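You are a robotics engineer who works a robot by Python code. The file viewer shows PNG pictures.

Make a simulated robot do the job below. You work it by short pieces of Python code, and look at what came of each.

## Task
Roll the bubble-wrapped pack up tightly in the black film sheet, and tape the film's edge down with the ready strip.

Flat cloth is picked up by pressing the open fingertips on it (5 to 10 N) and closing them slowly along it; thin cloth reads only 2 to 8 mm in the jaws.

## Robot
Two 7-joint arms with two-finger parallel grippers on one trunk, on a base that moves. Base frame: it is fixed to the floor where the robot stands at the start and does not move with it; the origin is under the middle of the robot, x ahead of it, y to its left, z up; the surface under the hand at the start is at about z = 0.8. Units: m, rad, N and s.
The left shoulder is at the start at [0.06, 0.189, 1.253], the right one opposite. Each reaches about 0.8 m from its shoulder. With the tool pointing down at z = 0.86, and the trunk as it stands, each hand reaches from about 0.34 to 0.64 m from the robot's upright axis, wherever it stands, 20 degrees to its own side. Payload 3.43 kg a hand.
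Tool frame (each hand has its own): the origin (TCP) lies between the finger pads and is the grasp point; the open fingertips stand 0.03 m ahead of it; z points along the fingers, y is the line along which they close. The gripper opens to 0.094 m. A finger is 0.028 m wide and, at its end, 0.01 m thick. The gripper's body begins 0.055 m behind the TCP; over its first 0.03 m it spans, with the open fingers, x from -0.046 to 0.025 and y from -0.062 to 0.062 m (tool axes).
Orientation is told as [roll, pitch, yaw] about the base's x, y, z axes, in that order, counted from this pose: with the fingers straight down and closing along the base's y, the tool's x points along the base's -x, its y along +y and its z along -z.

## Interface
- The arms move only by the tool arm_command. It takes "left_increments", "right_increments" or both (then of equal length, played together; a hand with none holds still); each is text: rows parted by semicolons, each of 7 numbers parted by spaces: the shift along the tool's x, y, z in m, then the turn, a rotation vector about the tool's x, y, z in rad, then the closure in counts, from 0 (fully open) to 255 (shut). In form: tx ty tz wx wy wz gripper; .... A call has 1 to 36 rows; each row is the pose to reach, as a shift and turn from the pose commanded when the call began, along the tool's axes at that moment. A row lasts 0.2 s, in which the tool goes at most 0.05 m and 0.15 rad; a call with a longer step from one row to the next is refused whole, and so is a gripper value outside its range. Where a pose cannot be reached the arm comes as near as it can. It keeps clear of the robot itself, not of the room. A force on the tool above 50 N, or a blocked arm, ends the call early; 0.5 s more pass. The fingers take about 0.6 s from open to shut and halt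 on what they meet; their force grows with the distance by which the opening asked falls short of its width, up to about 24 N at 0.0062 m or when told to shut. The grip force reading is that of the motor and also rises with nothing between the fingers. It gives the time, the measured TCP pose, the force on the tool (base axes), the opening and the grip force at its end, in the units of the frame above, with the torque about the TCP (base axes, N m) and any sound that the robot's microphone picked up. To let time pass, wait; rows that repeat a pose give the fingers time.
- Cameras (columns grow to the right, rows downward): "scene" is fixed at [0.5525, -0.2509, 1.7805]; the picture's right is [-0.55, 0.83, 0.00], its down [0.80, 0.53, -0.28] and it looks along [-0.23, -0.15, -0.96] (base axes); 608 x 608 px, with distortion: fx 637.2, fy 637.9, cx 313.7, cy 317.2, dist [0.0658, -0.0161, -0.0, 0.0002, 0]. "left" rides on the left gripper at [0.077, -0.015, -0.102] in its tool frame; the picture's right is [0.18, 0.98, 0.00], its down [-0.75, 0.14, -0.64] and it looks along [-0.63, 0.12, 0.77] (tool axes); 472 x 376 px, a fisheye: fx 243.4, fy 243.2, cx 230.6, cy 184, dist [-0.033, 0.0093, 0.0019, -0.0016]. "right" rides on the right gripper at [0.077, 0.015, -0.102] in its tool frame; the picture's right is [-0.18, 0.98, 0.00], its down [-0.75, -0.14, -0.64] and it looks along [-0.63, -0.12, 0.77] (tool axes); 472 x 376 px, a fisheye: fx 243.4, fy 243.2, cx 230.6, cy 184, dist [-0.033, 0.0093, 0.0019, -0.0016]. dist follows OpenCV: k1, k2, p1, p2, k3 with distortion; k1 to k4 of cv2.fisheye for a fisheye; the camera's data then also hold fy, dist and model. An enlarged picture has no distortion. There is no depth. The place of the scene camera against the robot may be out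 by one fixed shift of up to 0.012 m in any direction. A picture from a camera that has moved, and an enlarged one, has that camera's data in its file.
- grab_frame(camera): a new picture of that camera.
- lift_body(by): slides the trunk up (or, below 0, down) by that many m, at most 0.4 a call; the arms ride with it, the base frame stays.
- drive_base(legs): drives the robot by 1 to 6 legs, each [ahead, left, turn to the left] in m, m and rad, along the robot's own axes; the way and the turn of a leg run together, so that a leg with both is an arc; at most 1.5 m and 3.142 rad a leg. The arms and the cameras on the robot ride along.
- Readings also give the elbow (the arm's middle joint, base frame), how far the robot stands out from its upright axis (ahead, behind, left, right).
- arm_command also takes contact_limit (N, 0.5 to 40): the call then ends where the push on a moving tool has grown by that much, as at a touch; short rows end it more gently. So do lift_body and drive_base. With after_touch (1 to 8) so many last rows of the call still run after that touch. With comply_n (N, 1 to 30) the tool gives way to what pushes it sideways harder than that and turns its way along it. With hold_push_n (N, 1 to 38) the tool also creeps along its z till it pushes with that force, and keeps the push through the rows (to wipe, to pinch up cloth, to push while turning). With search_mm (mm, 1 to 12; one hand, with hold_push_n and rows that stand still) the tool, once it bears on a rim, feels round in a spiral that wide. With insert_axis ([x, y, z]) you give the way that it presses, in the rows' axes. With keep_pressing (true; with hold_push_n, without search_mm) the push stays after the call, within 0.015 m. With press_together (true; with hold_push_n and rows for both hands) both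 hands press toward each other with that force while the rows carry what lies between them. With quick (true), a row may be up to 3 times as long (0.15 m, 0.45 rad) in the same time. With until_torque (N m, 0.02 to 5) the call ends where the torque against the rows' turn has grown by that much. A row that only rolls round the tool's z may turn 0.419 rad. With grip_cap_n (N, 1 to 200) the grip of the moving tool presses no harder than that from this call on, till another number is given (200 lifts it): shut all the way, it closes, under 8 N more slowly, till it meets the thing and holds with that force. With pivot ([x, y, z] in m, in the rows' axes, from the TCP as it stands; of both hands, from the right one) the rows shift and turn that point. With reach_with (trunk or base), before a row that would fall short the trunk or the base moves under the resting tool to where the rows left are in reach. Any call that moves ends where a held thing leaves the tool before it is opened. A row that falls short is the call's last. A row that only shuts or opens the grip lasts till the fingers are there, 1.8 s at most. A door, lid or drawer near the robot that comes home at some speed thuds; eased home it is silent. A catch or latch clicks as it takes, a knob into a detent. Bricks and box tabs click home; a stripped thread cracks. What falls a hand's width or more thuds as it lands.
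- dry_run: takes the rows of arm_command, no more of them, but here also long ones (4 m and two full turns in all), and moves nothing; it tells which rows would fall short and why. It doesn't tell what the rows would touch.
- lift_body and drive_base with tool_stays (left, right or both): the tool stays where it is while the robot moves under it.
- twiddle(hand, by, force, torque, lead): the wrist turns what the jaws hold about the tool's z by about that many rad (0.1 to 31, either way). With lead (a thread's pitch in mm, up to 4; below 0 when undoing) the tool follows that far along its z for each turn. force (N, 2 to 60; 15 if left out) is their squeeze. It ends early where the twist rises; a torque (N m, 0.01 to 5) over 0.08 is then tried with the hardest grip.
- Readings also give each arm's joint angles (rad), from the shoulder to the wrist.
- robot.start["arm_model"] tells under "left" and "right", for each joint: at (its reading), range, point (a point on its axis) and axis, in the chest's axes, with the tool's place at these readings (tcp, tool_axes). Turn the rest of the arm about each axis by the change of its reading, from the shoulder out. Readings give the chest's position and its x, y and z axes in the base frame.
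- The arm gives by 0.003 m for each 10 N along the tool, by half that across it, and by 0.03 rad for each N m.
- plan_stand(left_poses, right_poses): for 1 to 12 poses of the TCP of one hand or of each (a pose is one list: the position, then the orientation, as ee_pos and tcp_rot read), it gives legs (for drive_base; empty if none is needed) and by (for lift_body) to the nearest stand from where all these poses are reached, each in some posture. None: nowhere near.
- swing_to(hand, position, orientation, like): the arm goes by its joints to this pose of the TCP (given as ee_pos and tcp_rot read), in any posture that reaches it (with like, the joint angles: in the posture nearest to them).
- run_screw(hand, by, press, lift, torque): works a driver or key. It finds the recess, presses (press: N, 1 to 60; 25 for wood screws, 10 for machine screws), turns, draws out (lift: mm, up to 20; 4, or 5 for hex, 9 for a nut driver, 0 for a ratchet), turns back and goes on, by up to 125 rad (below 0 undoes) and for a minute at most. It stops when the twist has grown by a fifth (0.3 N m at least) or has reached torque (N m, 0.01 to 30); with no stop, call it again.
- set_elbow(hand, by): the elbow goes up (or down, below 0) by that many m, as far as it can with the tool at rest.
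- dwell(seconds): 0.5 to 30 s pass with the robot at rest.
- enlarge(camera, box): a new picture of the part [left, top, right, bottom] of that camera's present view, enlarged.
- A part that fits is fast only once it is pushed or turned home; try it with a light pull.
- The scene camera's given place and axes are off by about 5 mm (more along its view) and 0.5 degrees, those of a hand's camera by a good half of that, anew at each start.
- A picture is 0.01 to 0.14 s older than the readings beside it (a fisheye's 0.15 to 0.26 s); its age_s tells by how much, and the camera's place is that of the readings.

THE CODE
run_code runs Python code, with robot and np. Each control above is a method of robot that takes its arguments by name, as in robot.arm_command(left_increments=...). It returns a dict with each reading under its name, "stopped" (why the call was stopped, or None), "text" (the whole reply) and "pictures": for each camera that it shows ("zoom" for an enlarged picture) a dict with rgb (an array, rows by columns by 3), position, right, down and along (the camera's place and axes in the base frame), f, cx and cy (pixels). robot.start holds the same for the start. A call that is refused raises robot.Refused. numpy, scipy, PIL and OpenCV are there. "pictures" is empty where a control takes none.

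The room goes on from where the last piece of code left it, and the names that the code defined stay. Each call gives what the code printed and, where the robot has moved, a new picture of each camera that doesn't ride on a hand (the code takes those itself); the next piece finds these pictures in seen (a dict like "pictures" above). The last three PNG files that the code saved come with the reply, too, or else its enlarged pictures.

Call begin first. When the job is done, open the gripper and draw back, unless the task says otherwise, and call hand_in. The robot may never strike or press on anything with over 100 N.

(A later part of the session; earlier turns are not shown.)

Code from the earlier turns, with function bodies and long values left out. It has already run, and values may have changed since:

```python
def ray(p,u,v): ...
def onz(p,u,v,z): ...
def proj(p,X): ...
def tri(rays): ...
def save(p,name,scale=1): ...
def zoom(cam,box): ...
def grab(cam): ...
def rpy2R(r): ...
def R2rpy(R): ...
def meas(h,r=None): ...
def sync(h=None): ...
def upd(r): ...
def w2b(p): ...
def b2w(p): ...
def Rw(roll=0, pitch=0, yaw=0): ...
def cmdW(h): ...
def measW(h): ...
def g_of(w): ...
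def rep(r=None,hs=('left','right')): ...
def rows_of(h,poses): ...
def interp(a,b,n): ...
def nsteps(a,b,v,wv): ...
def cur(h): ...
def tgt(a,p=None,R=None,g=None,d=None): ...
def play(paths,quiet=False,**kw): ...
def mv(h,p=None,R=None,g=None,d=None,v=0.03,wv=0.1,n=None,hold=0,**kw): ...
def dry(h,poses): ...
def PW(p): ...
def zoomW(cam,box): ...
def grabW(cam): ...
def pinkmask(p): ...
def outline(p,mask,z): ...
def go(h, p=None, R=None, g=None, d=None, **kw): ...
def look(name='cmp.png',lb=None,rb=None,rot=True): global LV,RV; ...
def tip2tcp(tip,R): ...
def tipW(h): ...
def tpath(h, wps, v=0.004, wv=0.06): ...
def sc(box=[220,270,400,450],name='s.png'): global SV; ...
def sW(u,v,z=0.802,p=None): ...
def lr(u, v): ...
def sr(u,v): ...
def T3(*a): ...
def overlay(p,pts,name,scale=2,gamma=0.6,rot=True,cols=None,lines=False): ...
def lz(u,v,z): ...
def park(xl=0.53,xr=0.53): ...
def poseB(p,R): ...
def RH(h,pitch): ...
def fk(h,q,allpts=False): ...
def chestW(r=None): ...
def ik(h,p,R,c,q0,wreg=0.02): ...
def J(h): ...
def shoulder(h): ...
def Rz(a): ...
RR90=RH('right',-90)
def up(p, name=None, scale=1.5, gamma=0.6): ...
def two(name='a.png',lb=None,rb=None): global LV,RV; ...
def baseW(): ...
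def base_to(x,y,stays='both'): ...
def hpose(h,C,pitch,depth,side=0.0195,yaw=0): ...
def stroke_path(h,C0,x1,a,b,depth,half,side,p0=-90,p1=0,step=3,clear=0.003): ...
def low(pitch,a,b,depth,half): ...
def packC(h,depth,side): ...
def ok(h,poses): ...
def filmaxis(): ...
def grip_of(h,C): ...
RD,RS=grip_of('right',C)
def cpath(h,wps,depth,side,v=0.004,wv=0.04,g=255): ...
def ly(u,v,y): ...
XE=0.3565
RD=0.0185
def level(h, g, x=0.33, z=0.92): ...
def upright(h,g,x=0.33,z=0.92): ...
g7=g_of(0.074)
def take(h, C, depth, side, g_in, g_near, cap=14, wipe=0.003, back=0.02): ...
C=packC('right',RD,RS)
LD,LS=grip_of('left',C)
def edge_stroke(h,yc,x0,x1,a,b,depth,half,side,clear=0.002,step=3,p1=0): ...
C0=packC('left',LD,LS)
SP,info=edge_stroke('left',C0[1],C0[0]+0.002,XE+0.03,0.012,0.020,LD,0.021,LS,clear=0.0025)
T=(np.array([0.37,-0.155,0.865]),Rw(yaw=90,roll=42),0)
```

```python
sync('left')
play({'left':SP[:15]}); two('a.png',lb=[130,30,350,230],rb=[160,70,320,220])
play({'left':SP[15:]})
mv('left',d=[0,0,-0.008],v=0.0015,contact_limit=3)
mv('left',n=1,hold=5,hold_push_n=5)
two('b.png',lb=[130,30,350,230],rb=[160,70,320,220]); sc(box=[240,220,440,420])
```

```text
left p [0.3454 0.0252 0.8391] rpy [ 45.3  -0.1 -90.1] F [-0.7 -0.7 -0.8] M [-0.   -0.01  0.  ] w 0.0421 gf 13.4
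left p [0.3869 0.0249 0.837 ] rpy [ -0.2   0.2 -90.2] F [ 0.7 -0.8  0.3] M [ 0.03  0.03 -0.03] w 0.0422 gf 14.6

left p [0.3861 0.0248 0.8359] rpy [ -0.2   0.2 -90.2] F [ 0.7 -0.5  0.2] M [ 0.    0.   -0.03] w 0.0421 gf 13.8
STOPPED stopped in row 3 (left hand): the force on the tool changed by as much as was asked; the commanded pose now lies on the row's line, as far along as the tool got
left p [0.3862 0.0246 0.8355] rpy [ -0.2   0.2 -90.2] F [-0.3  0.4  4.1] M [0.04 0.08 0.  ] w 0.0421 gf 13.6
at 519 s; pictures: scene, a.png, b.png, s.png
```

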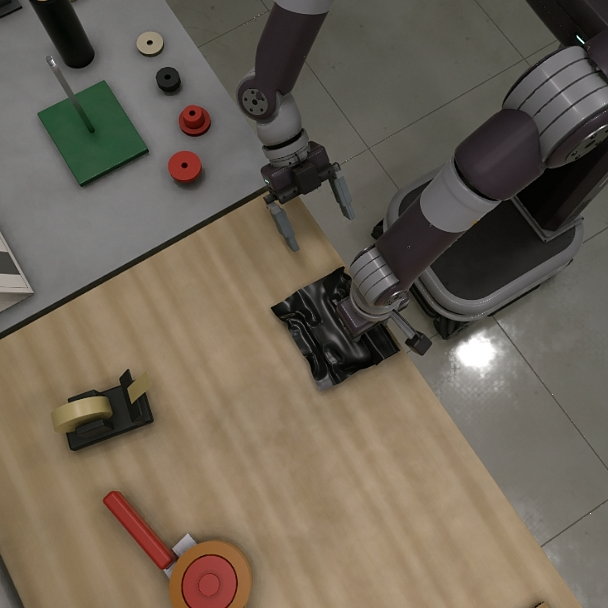

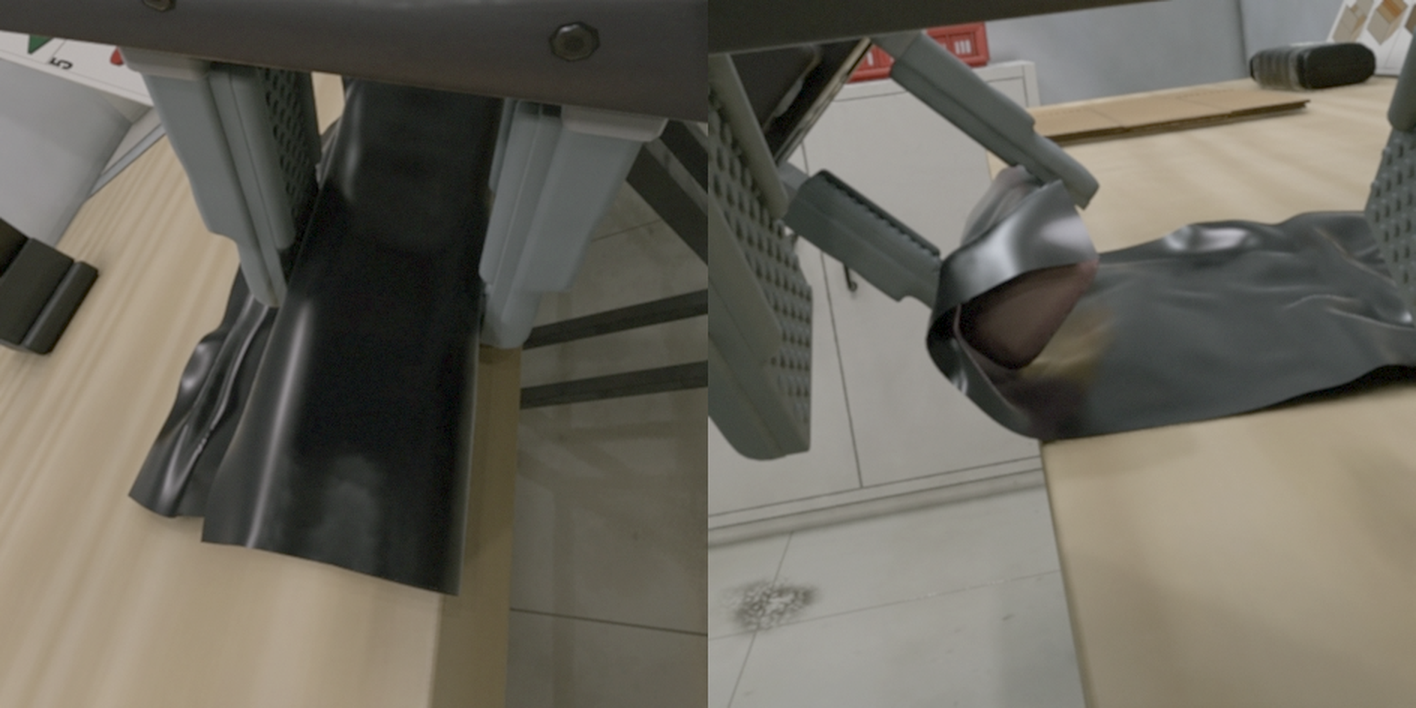

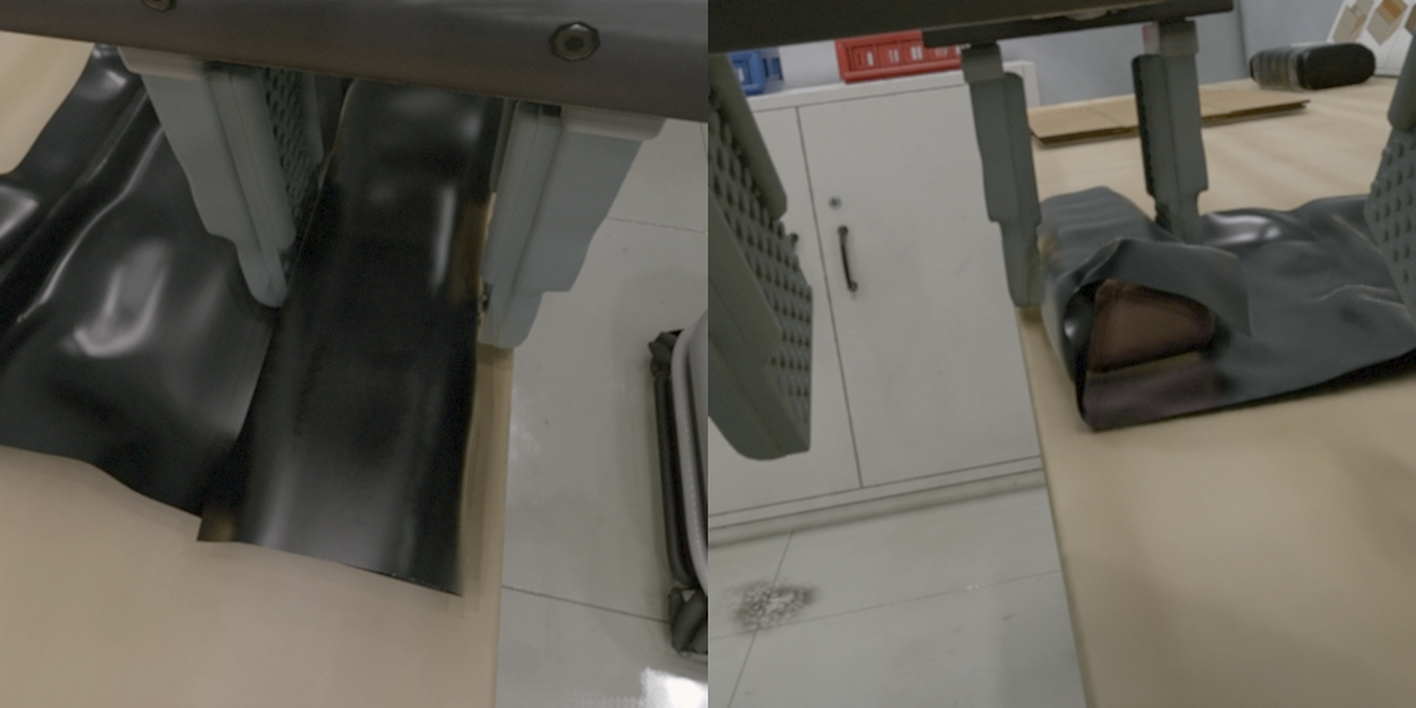

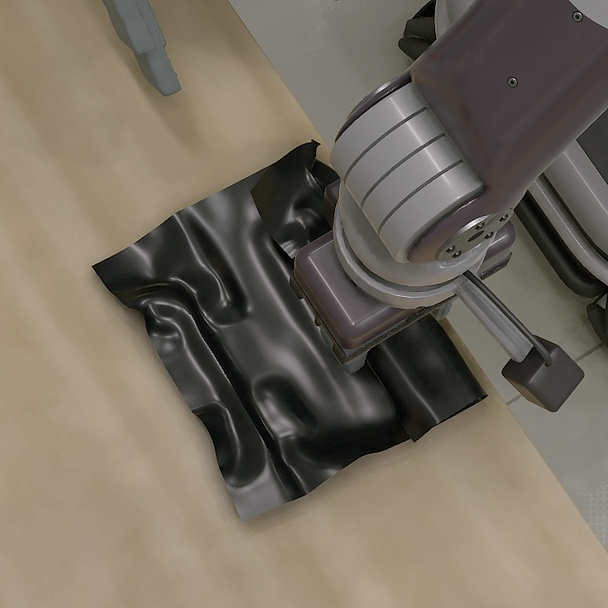

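```python
for nm,uv,z in [('farR',(91,266),.806),('farL',(241,520),.81)]: print(nm,sW(*uv,z))
C=packC('left',LD,LS); print(C); sync('left')
YC=0.002
P=cpath('left',[([C[0],C[1],0.8155],0,0),([0.36,YC,0.8155],0,0)],LD,LS)
ok('left',P); play({'left':P})
level('right',g_of(0.06))
base_to(-0.178,0.045,stays='left'); rep()
P=cpath('left',[([0.333,YC,0.8148],0,0)],LD,LS); ok('left',P); play({'left':P})
C=packC('left',LD,LS); print(C)
g6=g_of(0.056)
pT,_=hpose('right',C,-90,0.018,0.022)
P=[(np.array([0.283,-0.13,0.83]),RR90,g6),(np.array([0.280,pT[1],C[2]]),RR90,g6),(pT,RR90,g6)]
ok('right',P)
mv('right',p=P[0][0],R=RR90,g=g6,v=0.02,quiet=True)
go('right',p=P[1][0]+[-0.003,0,0],v=0.012); print(J('left'),J('right'))
two()
```

```text
farR [ 0.4999 -0.0803  0.806 ]
farL [0.5053 0.0757 0.81  ]
[0.3861 0.005  0.8136]
left p [0.362  0.0217 0.8344] rpy [  0.4  -0.2 -89.7] F [ 0.3 -0.3  1.9] M [ 0.07 -0.02 -0.01] w 0.0421 gf 13.7
right p [ 0.329  -0.3484  0.9204] rpy [ 0.   0.1 90.4] F [-0.2  0.2 -0.2] M [ 0.01 -0.    0.04] w 0.0594 gf 0.1
right p [ 0.3275 -0.3498  0.9172] rpy [-89.8   0.2  90.1] F [-0.2 -0.2 -0.3] M [-0.07  0.    0.03] w 0.0594 gf 0.1
[-0.007  0.883  1.229  1.21  -0.007 -1.749 -1.576]
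base (array([-0.1778,  0.0438]), np.float64(-0.012394333261389279)) chest z 1.2031
left p [0.3604 0.0242 0.8345] rpy [  0.2  -0.1 -89.7] F [-0.3 -0.   1.1] M [-0.   -0.02  0.02] w 0.0421 gf 13.6
right p [ 0.313  -0.1469  0.9189] rpy [-89.8   0.2  90.1] F [-0.2  0.5  0.5] M [-0.03  0.02 -0.02] w 0.0594 gf 0.1
left p [0.3343 0.0209 0.8366] rpy [ -0.1   0.2 -90.2] F [0.5 1.3 0.4] M [-0.01  0.    0.02] w 0.0421 gf 13.8
[0.3342 0.0012 0.8147]
right p [ 0.2783 -0.0215  0.8153] rpy [-90.1   0.1  90.1] F [ 0.2 -0.5 -1.2] M [-0.   -0.01  0.  ] w 0.0556 gf 0.0
[-0.428  1.143  0.412  0.934 -0.005  0.654 -1.131] [-0.583  1.384  1.066  0.824  0.572 -1.686 -1.501]
at 540 s; pictures: scene, a.png
```

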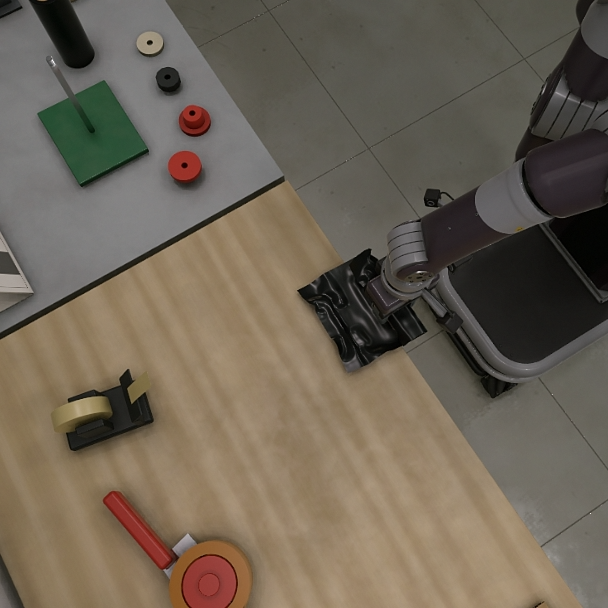

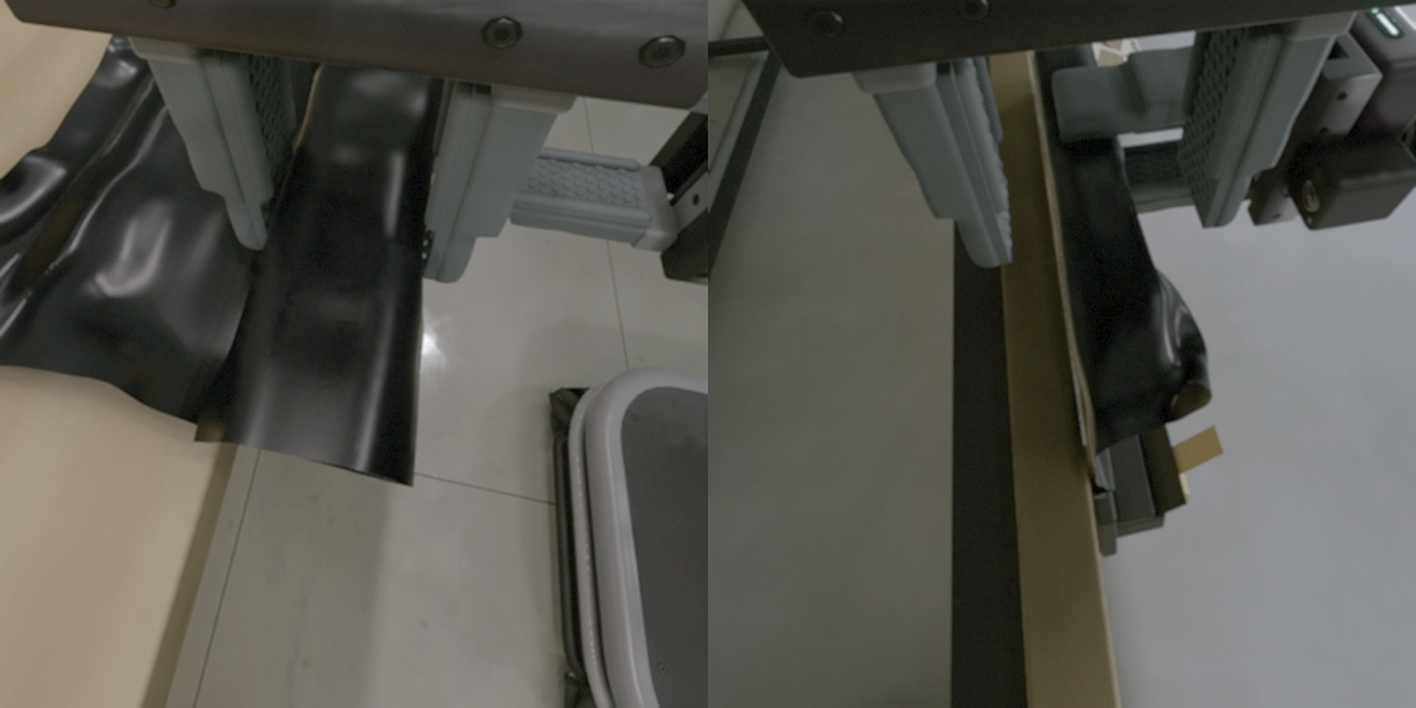

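```python
def snug(h,C,depth,side,g_in,g_near,wipe=0.004,cap=10,back=0.028):
    pT,R=take(h,C,depth,side,g_in,g_near,wipe=wipe,back=back)
    mv(h,g=255,n=1,hold=5,grip_cap_n=2.5,quiet=True)
    mv(h,d=[wipe,0,0],n=4,hold=1)
    mv(h,g=255,n=1,hold=4,grip_cap_n=cap); 
C=packC('left',LD,LS)
snug('right',C,0.017,0.044,g6,g_of(0.040),back=0.035)
rep(); two('a.png')
mv('right',g=g_of(0.046),n=3,hold=1,quiet=True)
mv('right',d=[-0.035,0,0],v=0.006,quiet=True)
two('b.png')
```

```text
right p [ 0.2858 -0.0414  0.816 ] rpy [-89.6  -0.3  90. ] F [ 0.1 -0.6 -0.7] M [-0.   -0.02  0.02] w 0.0556 gf 0.0
right p [ 0.3212 -0.0414  0.8132] rpy [-89.8  -0.3  90. ] F [-3.1  0.1 -0.3] M [-0.   -0.01  0.04] w 0.0308 gf 2.4
right p [ 0.3202 -0.0419  0.8148] rpy [-89.8  -0.2  90. ] F [-2.4  1.   1.5] M [-0.05 -0.02 -0.01] w 0.0301 gf 8.6
left p [0.3339 0.0211 0.8373] rpy [  0.1   0.1 -89.7] F [ 2.5 -0.5 -0.8] M [ 0.01 -0.03  0.16] w 0.0419 gf 13.3
right p [ 0.3202 -0.0419  0.8148] rpy [-89.8  -0.2  90. ] F [-2.4  1.   1.5] M [-0.05 -0.02 -0.01] w 0.0301 gf 8.6
at 553 s; pictures: scene, a.png, b.png
```

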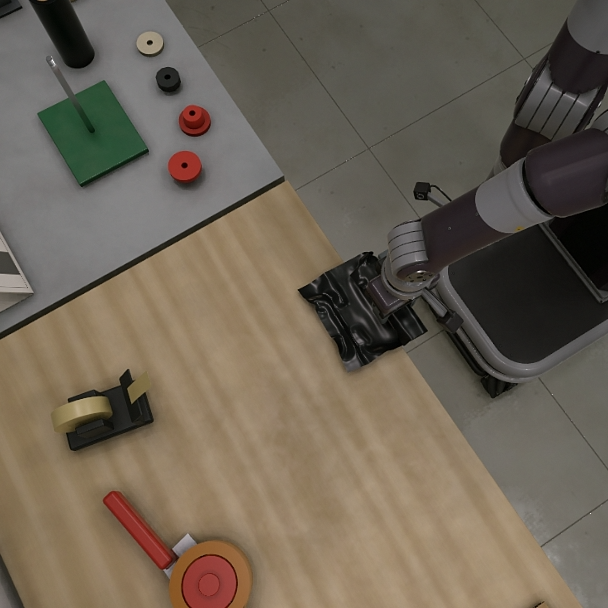

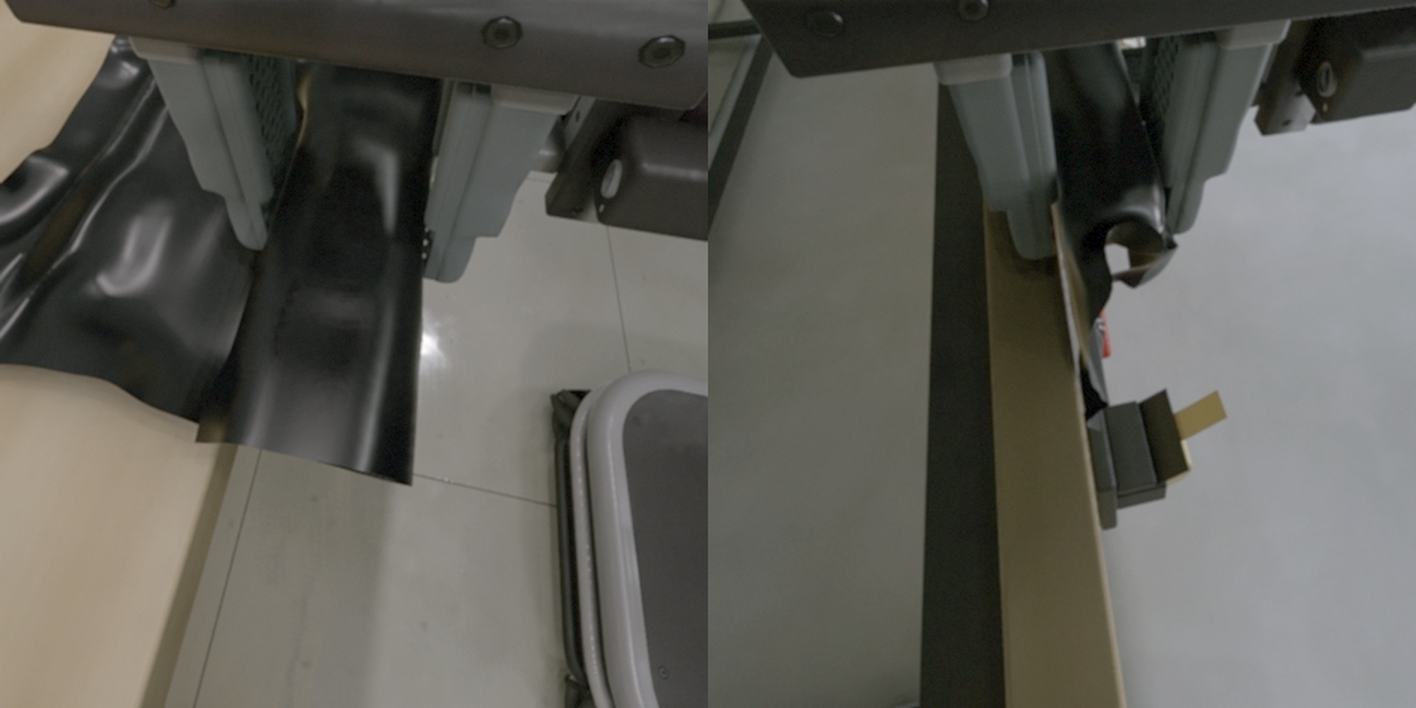

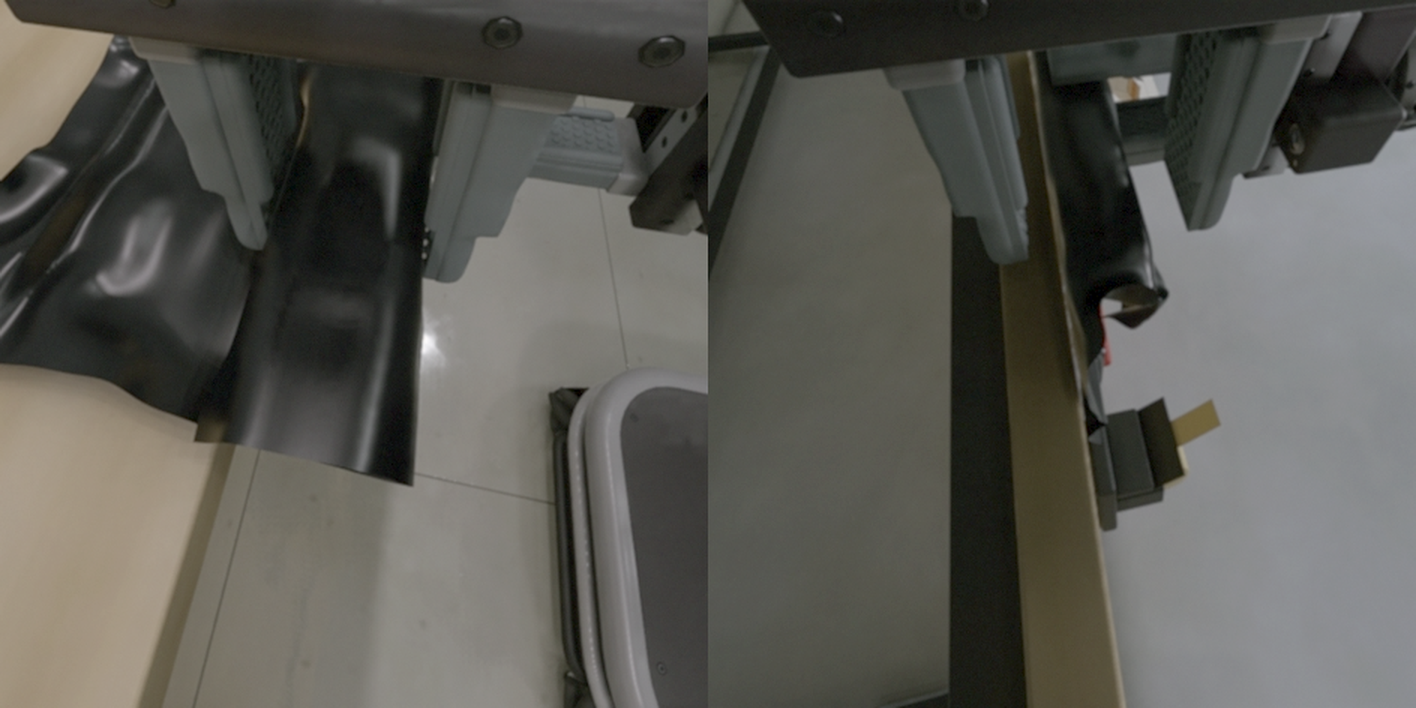

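```python
C=packC('left',LD,LS)
snug('right',C,0.017,0.021,g_of(0.046),g_of(0.038),wipe=0.003,cap=14,back=0.035)
C=packC('left',LD,LS); RD,RS=grip_of('right',C); print(C,RD,RS)
mv('left',g=g_of(0.056),n=3,hold=2,quiet=True)
mv('left',d=[0,0,0.03],v=0.008,quiet=True)
rep(); two('a.png',lb=[110,0,350,230])
```

```text
right p [ 0.2861 -0.0199  0.8158] rpy [-90.2   0.1  90.2] F [ 0.1 -0.6 -0.4] M [0.02 0.02 0.  ] w 0.0463 gf 0.0
right p [ 0.3191 -0.0193  0.8147] rpy [-89.7   0.1  89.9] F [-2.1  2.1  0.3] M [-0.02  0.    0.03] w 0.0306 gf 2.4
right p [ 0.3188 -0.0189  0.8149] rpy [-89.7  -0.1  89.9] F [-4.1  2.   0.3] M [ 0.06 -0.05  0.01] w 0.029 gf 13.8
[0.335  0.0021 0.8155] 0.0138663942417988 0.021091529661246503
left p [0.3333 0.0225 0.8662] rpy [  0.1  -0.1 -90.1] F [-0.2  0.1  0.3] M [ 0.03 -0.02  0.01] w 0.056 gf 0.2
right p [ 0.3208 -0.02    0.8146] rpy [-89.7  -0.1  89.8] F [ 0.8  0.8 -0.9] M [ 0.03 -0.01  0.04] w 0.029 gf 14.0
at 566 s; pictures: scene, a.png
```

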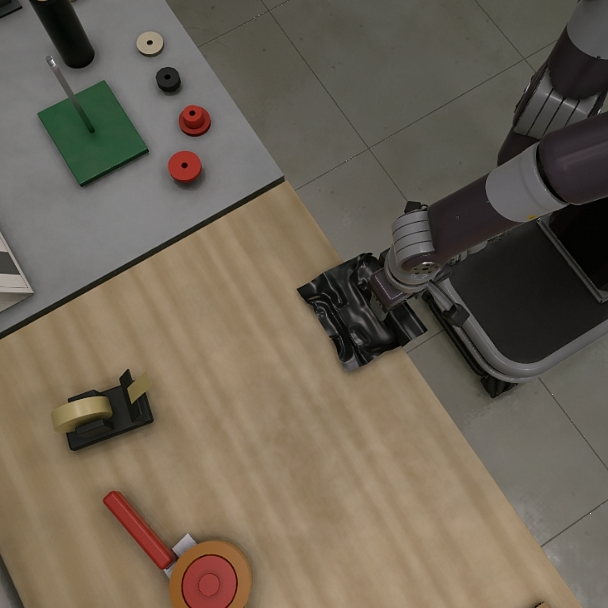

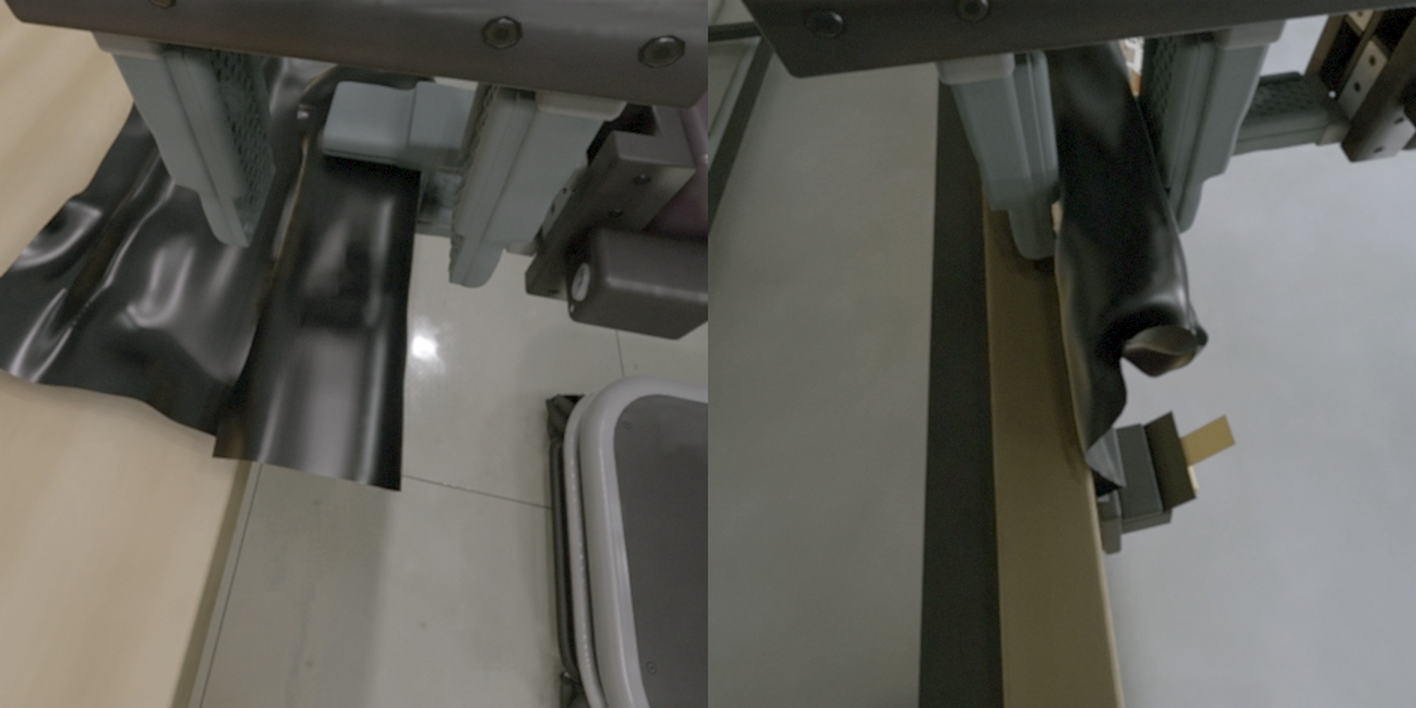

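```python
T=(np.array([0.345,0.15,0.862]),Rw(yaw=-90,roll=-42),0); ok('left',[T])
mv('left',d=[0,0.04,0.01],v=0.02,quiet=True)
go('left',p=T[0],R=T[1],g=0,v=0.02)
two('a.png',lb=[180,100,280,200]); sc(box=[280,230,440,390])
```

```text
left p [0.3443 0.1508 0.8607] rpy [  0.  -41.7 -90. ] F [-0.2 -0.1  0.9] M [-0.01 -0.04 -0.01] w 0.0936 gf 0.1
at 571 s; pictures: scene, a.png, s.png
```

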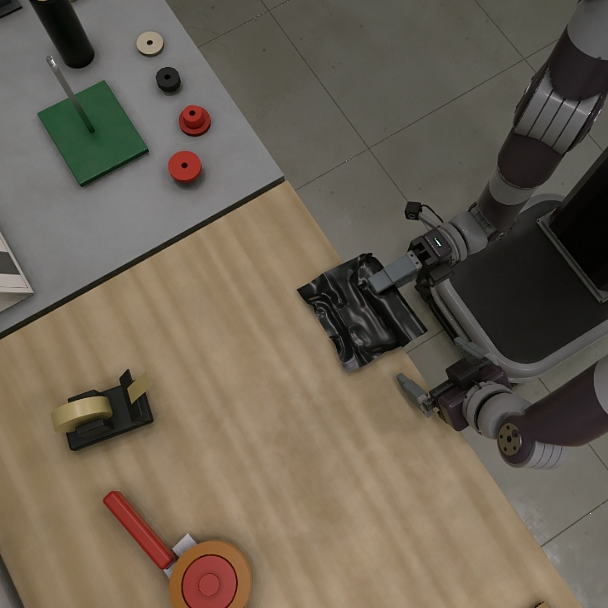

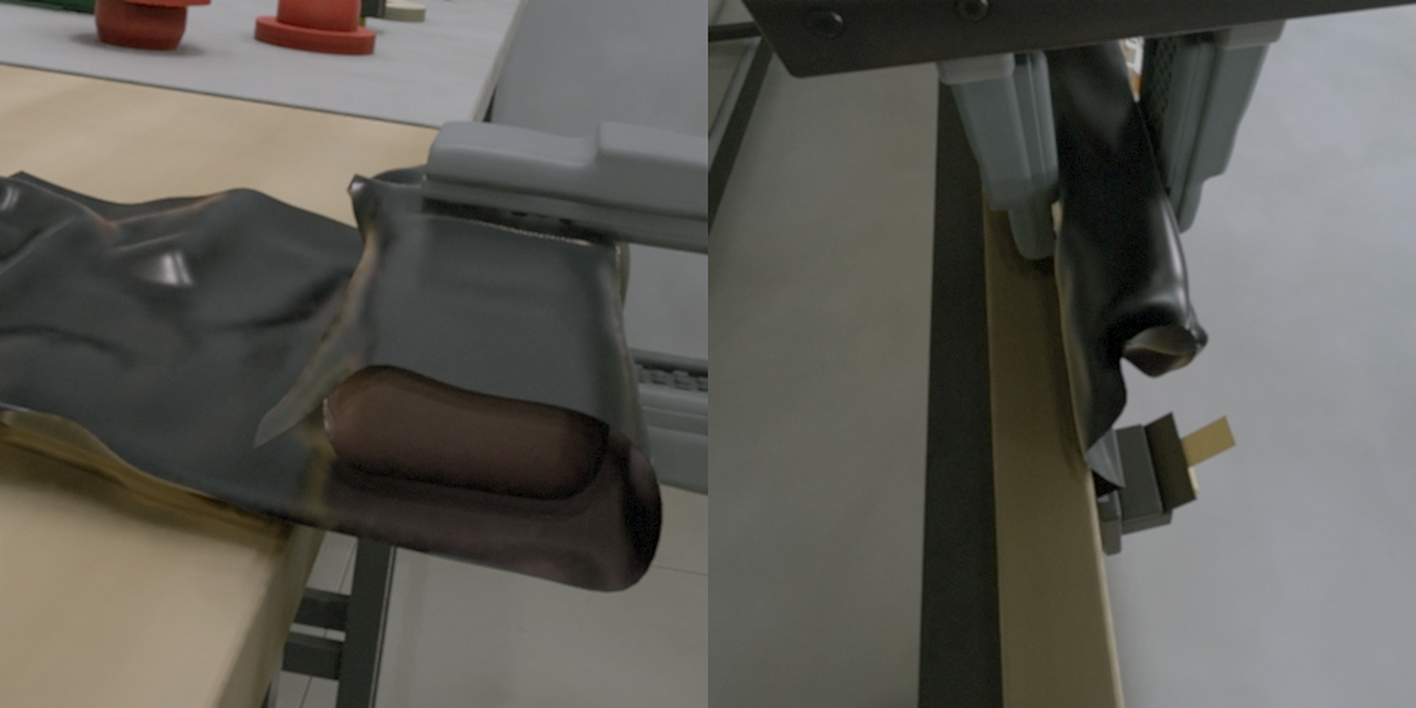

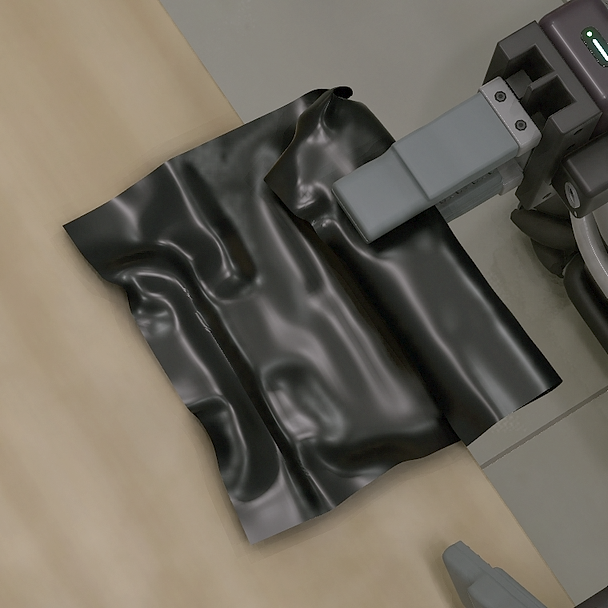

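```python
def squeeze_v(h,C,dy,ztip,g_open,cap=8,yaw=0):
    R=Rz(yaw)@RH(h,0); p=np.array([C[0],C[1]+dy,ztip+0.03])
    ok(h,[(p+[0,0,0.04],R,g_open),(p,R,g_open)])
    go(h,p=p+[0,0,0.04],R=R,g=g_open,v=0.02,wv=0.12)
    mv(h,p=p,v=0.005,quiet=True)
    mv(h,g=g_of(0.048),n=6,hold=1,quiet=True)
    mv(h,g=255,n=1,hold=5,grip_cap_n=cap); rep(hs=['left' if h=='right' else 'right'])
    mv(h,g=g_of(0.066),n=3,hold=1,quiet=True)
    mv(h,d=[0,0,0.045],v=0.01,quiet=True)
RD=0.0155
C=packC('right',RD,RS); print(C)
mv('left',p=[0.34,0.09,0.90],R=Rw(yaw=-90,roll=-15),v=0.02,wv=0.12,quiet=True)
squeeze_v('left',C+[0.0003,0,0],0.046,0.8065,g_of(0.074))
squeeze_v('left',C+[0.0003,0,0],-0.0545,0.8065,g_of(0.078),cap=6)
mv('left',p=[0.34,0.09,0.90],R=Rw(yaw=-90,roll=-15),v=0.02,wv=0.12,quiet=True)
go('left',p=T[0],R=T[1],g=0,v=0.02)
two('a.png',lb=[180,100,280,200]); sc(box=[280,230,440,390])
```

```text
[0.3347 0.0024 0.8144]
left p [0.3351 0.0486 0.8753] rpy [ -0.2   0.  -90.1] F [-0.4  0.4 -0.1] M [-0.01  0.    0.01] w 0.0741 gf 0.1
left p [0.3353 0.0484 0.836 ] rpy [ -0.1   0.3 -89.8] F [ 1.2 -0.1  0.5] M [-0.07 -0.01  0.09] w 0.0424 gf 6.7
right p [ 0.32   -0.0201  0.8141] rpy [-89.8  -0.1  89.8] F [-1.8 -0.1  0.6] M [ 0.03 -0.03  0.03] w 0.029 gf 13.6
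left p [ 0.3351 -0.0524  0.8751] rpy [  0.3  -0.1 -90. ] F [-0.2 -0.3 -0.4] M [ 0.01 -0.    0.01] w 0.0786 gf 0.0
left p [ 0.336  -0.0509  0.8373] rpy [  0.3   0.1 -90.1] F [ 2.4 -0.7 -0.3] M [-0.02 -0.02 -0.03] w 0.0428 gf 5.3
right p [ 0.3196 -0.0198  0.8153] rpy [-89.7  -0.1  89.8] F [-2.8  0.8 -0.2] M [ 0.   -0.01 -0.05] w 0.029 gf 13.9
left p [0.3468 0.1511 0.8604] rpy [  0.1 -42.1 -90.3] F [ 0.4 -0.7 -0.2] M [-0.03  0.03  0.  ] w 0.0935 gf 0.0
at 599 s; pictures: scene, a.png, s.png
```

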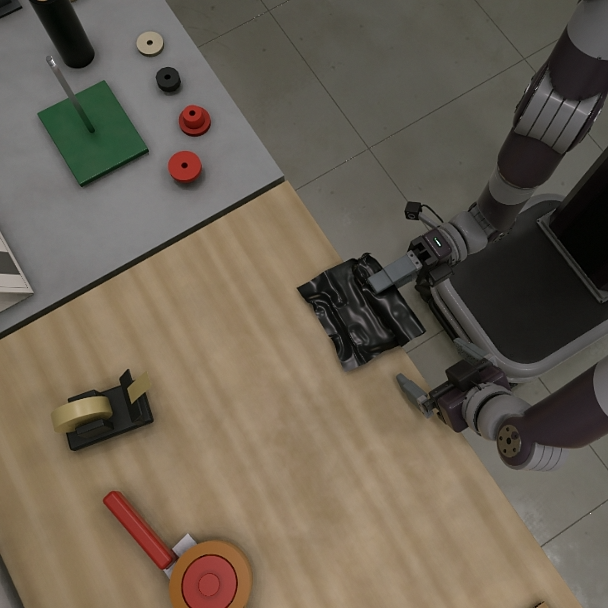

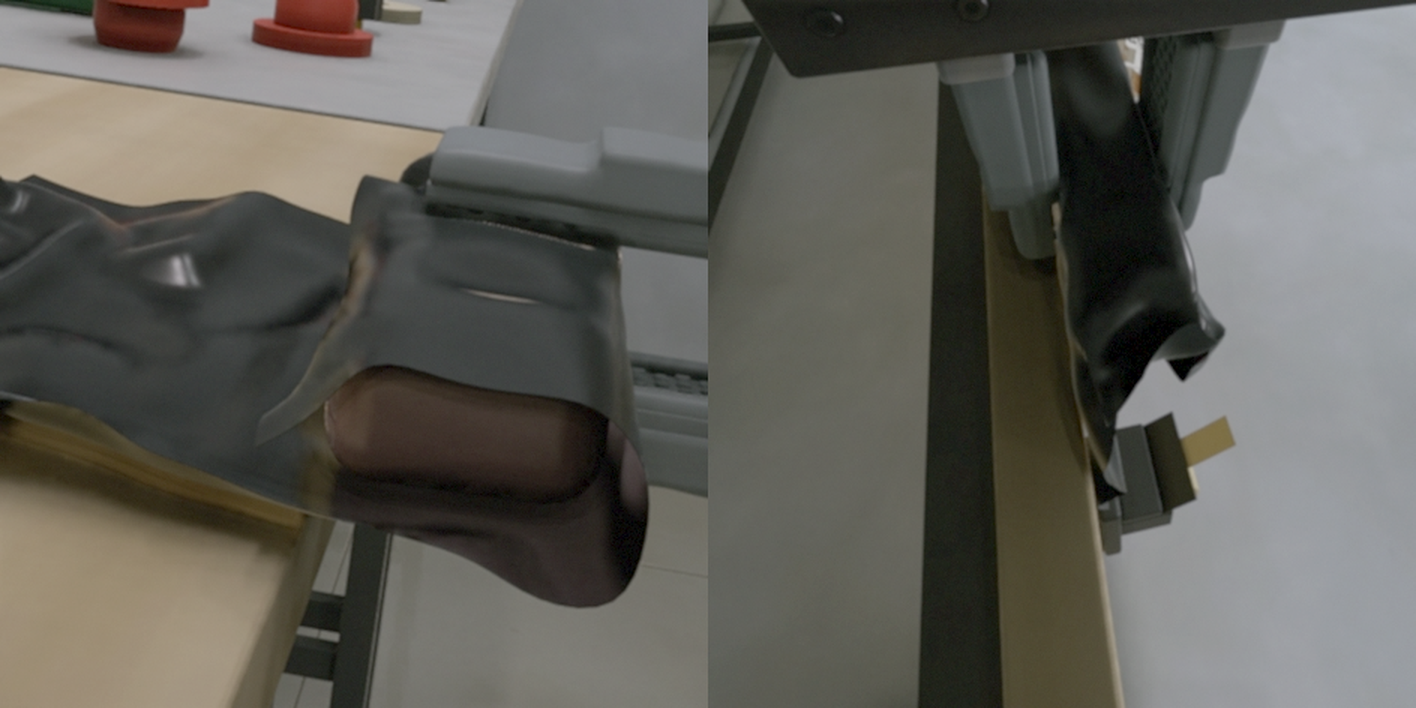

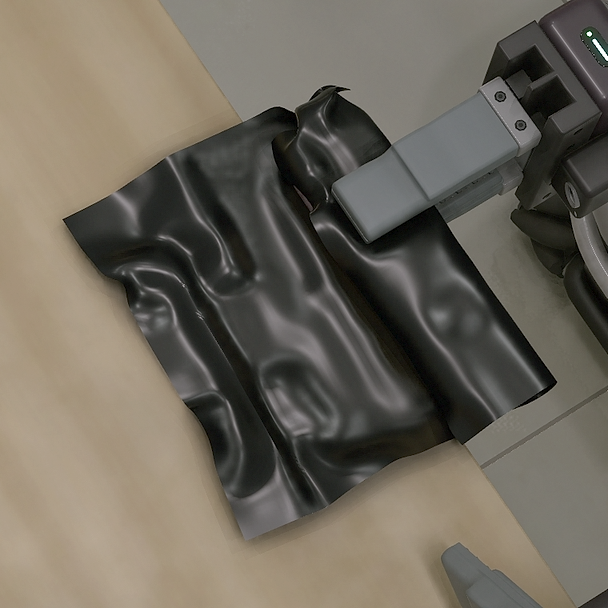

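```python
sync()
mv('right',d=[-0.003,0,0.001],n=2,quiet=True)
mv('left',p=[0.37,0.16,0.875],R=Rw(yaw=-90,roll=-35),v=0.02,quiet=True)
base_to(-0.16,-0.02+0.189); rep()
C0=packC('right',RD,RS); print(C0,shoulder('right'))
SP,info=edge_stroke('right',C0[1],C0[0]+0.003,XE+0.028,0.020,0.012,RD,0.0145,RS,clear=0.003)
print(np.array(info[::3])); ok('right',SP)
T=(np.array([0.37,0.155,0.862]),Rw(yaw=-90,roll=-44),0); ok('left',[T]); go('left',p=T[0],R=T[1],v=0.02)
sync('right')
play({'right':SP[:12]}); two('a.png',lb=[180,100,280,200],rb=[130,30,350,230])
play({'right':SP[12:20]}); two('b.png',lb=[180,100,280,200],rb=[130,30,350,230])
```

```text
base (array([-0.1601,  0.1759]), np.float64(-0.009394333261389276)) chest z 1.2026
left p [0.3679 0.1637 0.8742] rpy [ -0.2 -34.9 -89.7] F [ 0.5  0.3 -0.2] M [-0.01 -0.04 -0.01] w 0.0935 gf 0.1
right p [ 0.3165 -0.0154  0.8145] rpy [-89.7   0.   90. ] F [ 0.4 -0.9 -0.4] M [-0.02  0.   -0.01] w 0.029 gf 13.9
[0.331  0.0057 0.8144] [-0.0997 -0.0174  1.103 ]
[[-87.       0.3356   0.8158   0.3503]
 [-78.       0.3394   0.818    0.3526]
 [-69.       0.3422   0.8199   0.3537]
 [-60.       0.3453   0.8216   0.3548]
 [-51.       0.3486   0.8229   0.3558]
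 [-42.       0.3525   0.8238   0.3573]
 [-33.       0.3572   0.8244   0.3595]
 [-24.       0.3634   0.8246   0.3631]
 [-15.       0.3761   0.8243   0.3732]
 [ -6.       0.3811   0.8236   0.3757]]
left p [0.3723 0.1539 0.8616] rpy [  0.1 -44.1 -89.9] F [ 0.3 -0.4  0.6] M [-0.01  0.   -0.03] w 0.0935 gf 0.0
right p [ 0.3359 -0.0158  0.8326] rpy [-53.7  -0.2  90. ] F [0.4 0.1 0.5] M [-0.01  0.03  0.01] w 0.029 gf 13.5
right p [ 0.3513 -0.016   0.8376] rpy [-30.2   0.1  90.2] F [-0.6 -0.1  1. ] M [-0.04  0.   -0.01] w 0.0287 gf 12.3
at 614 s; pictures: scene, a.png, b.png
```

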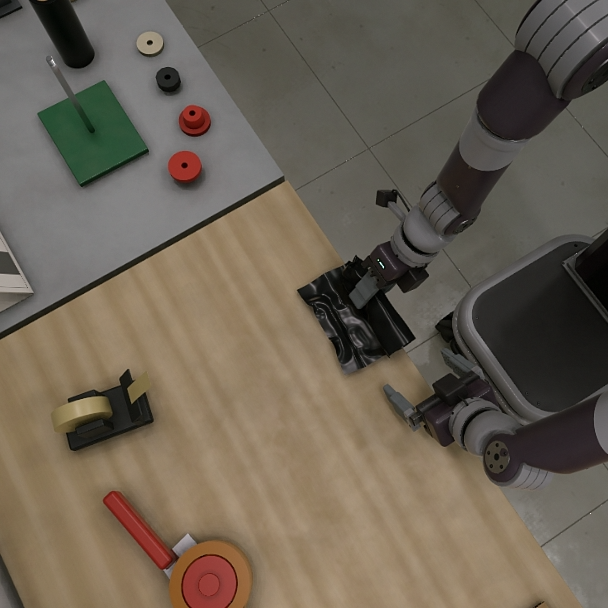

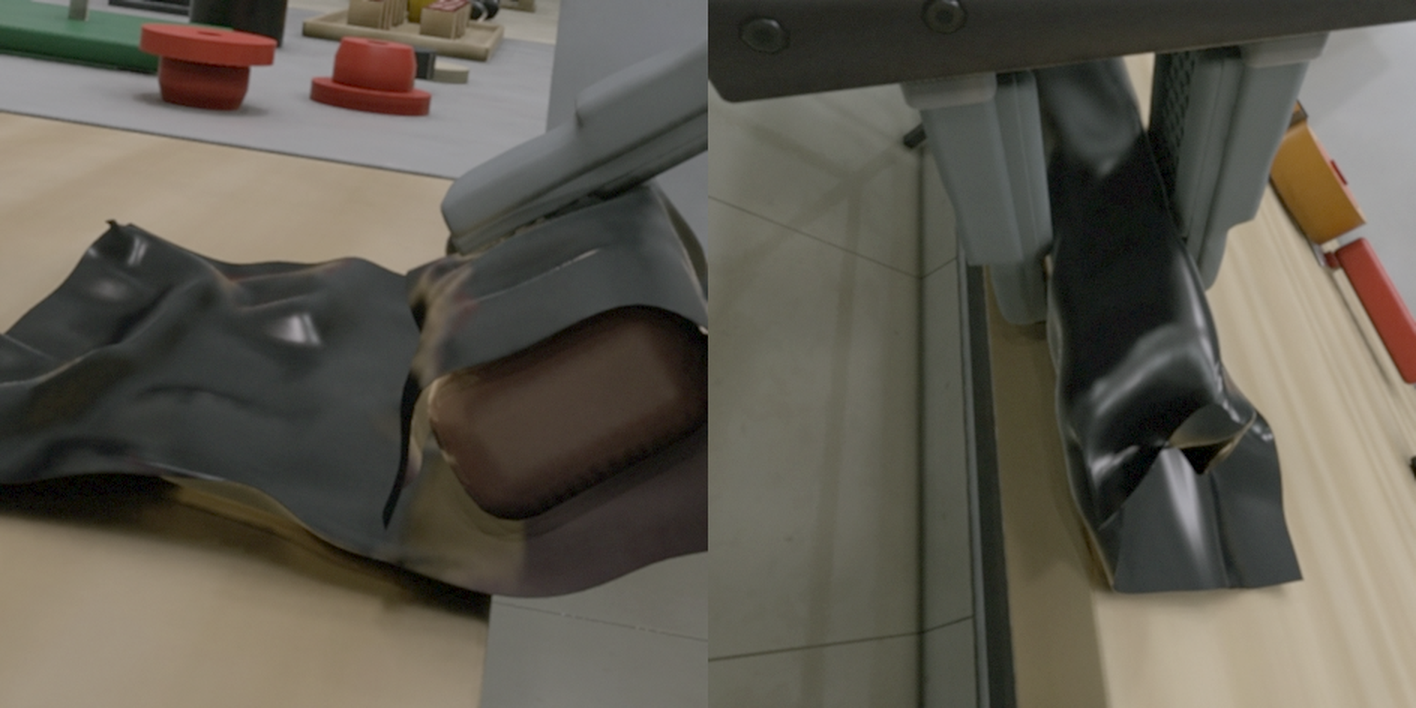

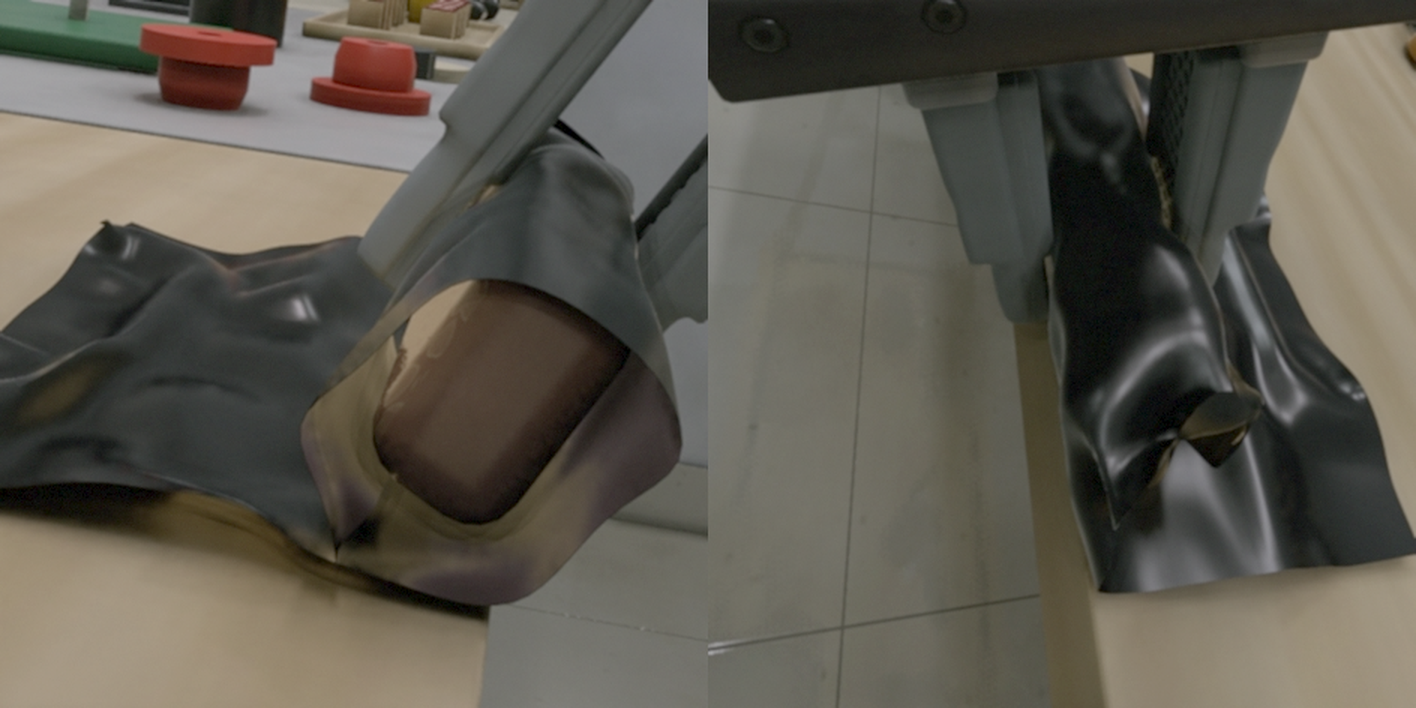

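```python
up1=np.array([0,0,0.010])
a=SP[19]; 
P=interp(a,(a[0]+up1,a[1],255),4)
play({'right':P}); two('a.png',lb=[170,90,290,210],rb=[130,30,350,230])
rest=[(p+up1+[0,0,0.0004*i]-[0.0008*i,0,0],R,g) for i,(p,R,g) in enumerate(SP[20:])]
play({'right':rest}); print(packC('right',RD,RS))
two('b.png',lb=[170,90,290,210],rb=[130,30,350,230])
```

```text
right p [ 0.3515 -0.0161  0.8463] rpy [-30.2   0.1  90.2] F [ 0.7 -0.  -0.4] M [-0.01 -0.03  0.  ] w 0.0287 gf 13.0
right p [ 0.3776 -0.0158  0.8509] rpy [-0.1  0.2 90.3] F [ 0.4  0.4 -0.8] M [-0.   -0.01  0.01] w 0.0288 gf 12.9
[0.3775 0.0053 0.8363]
at 620 s; pictures: scene, a.png, b.png
```

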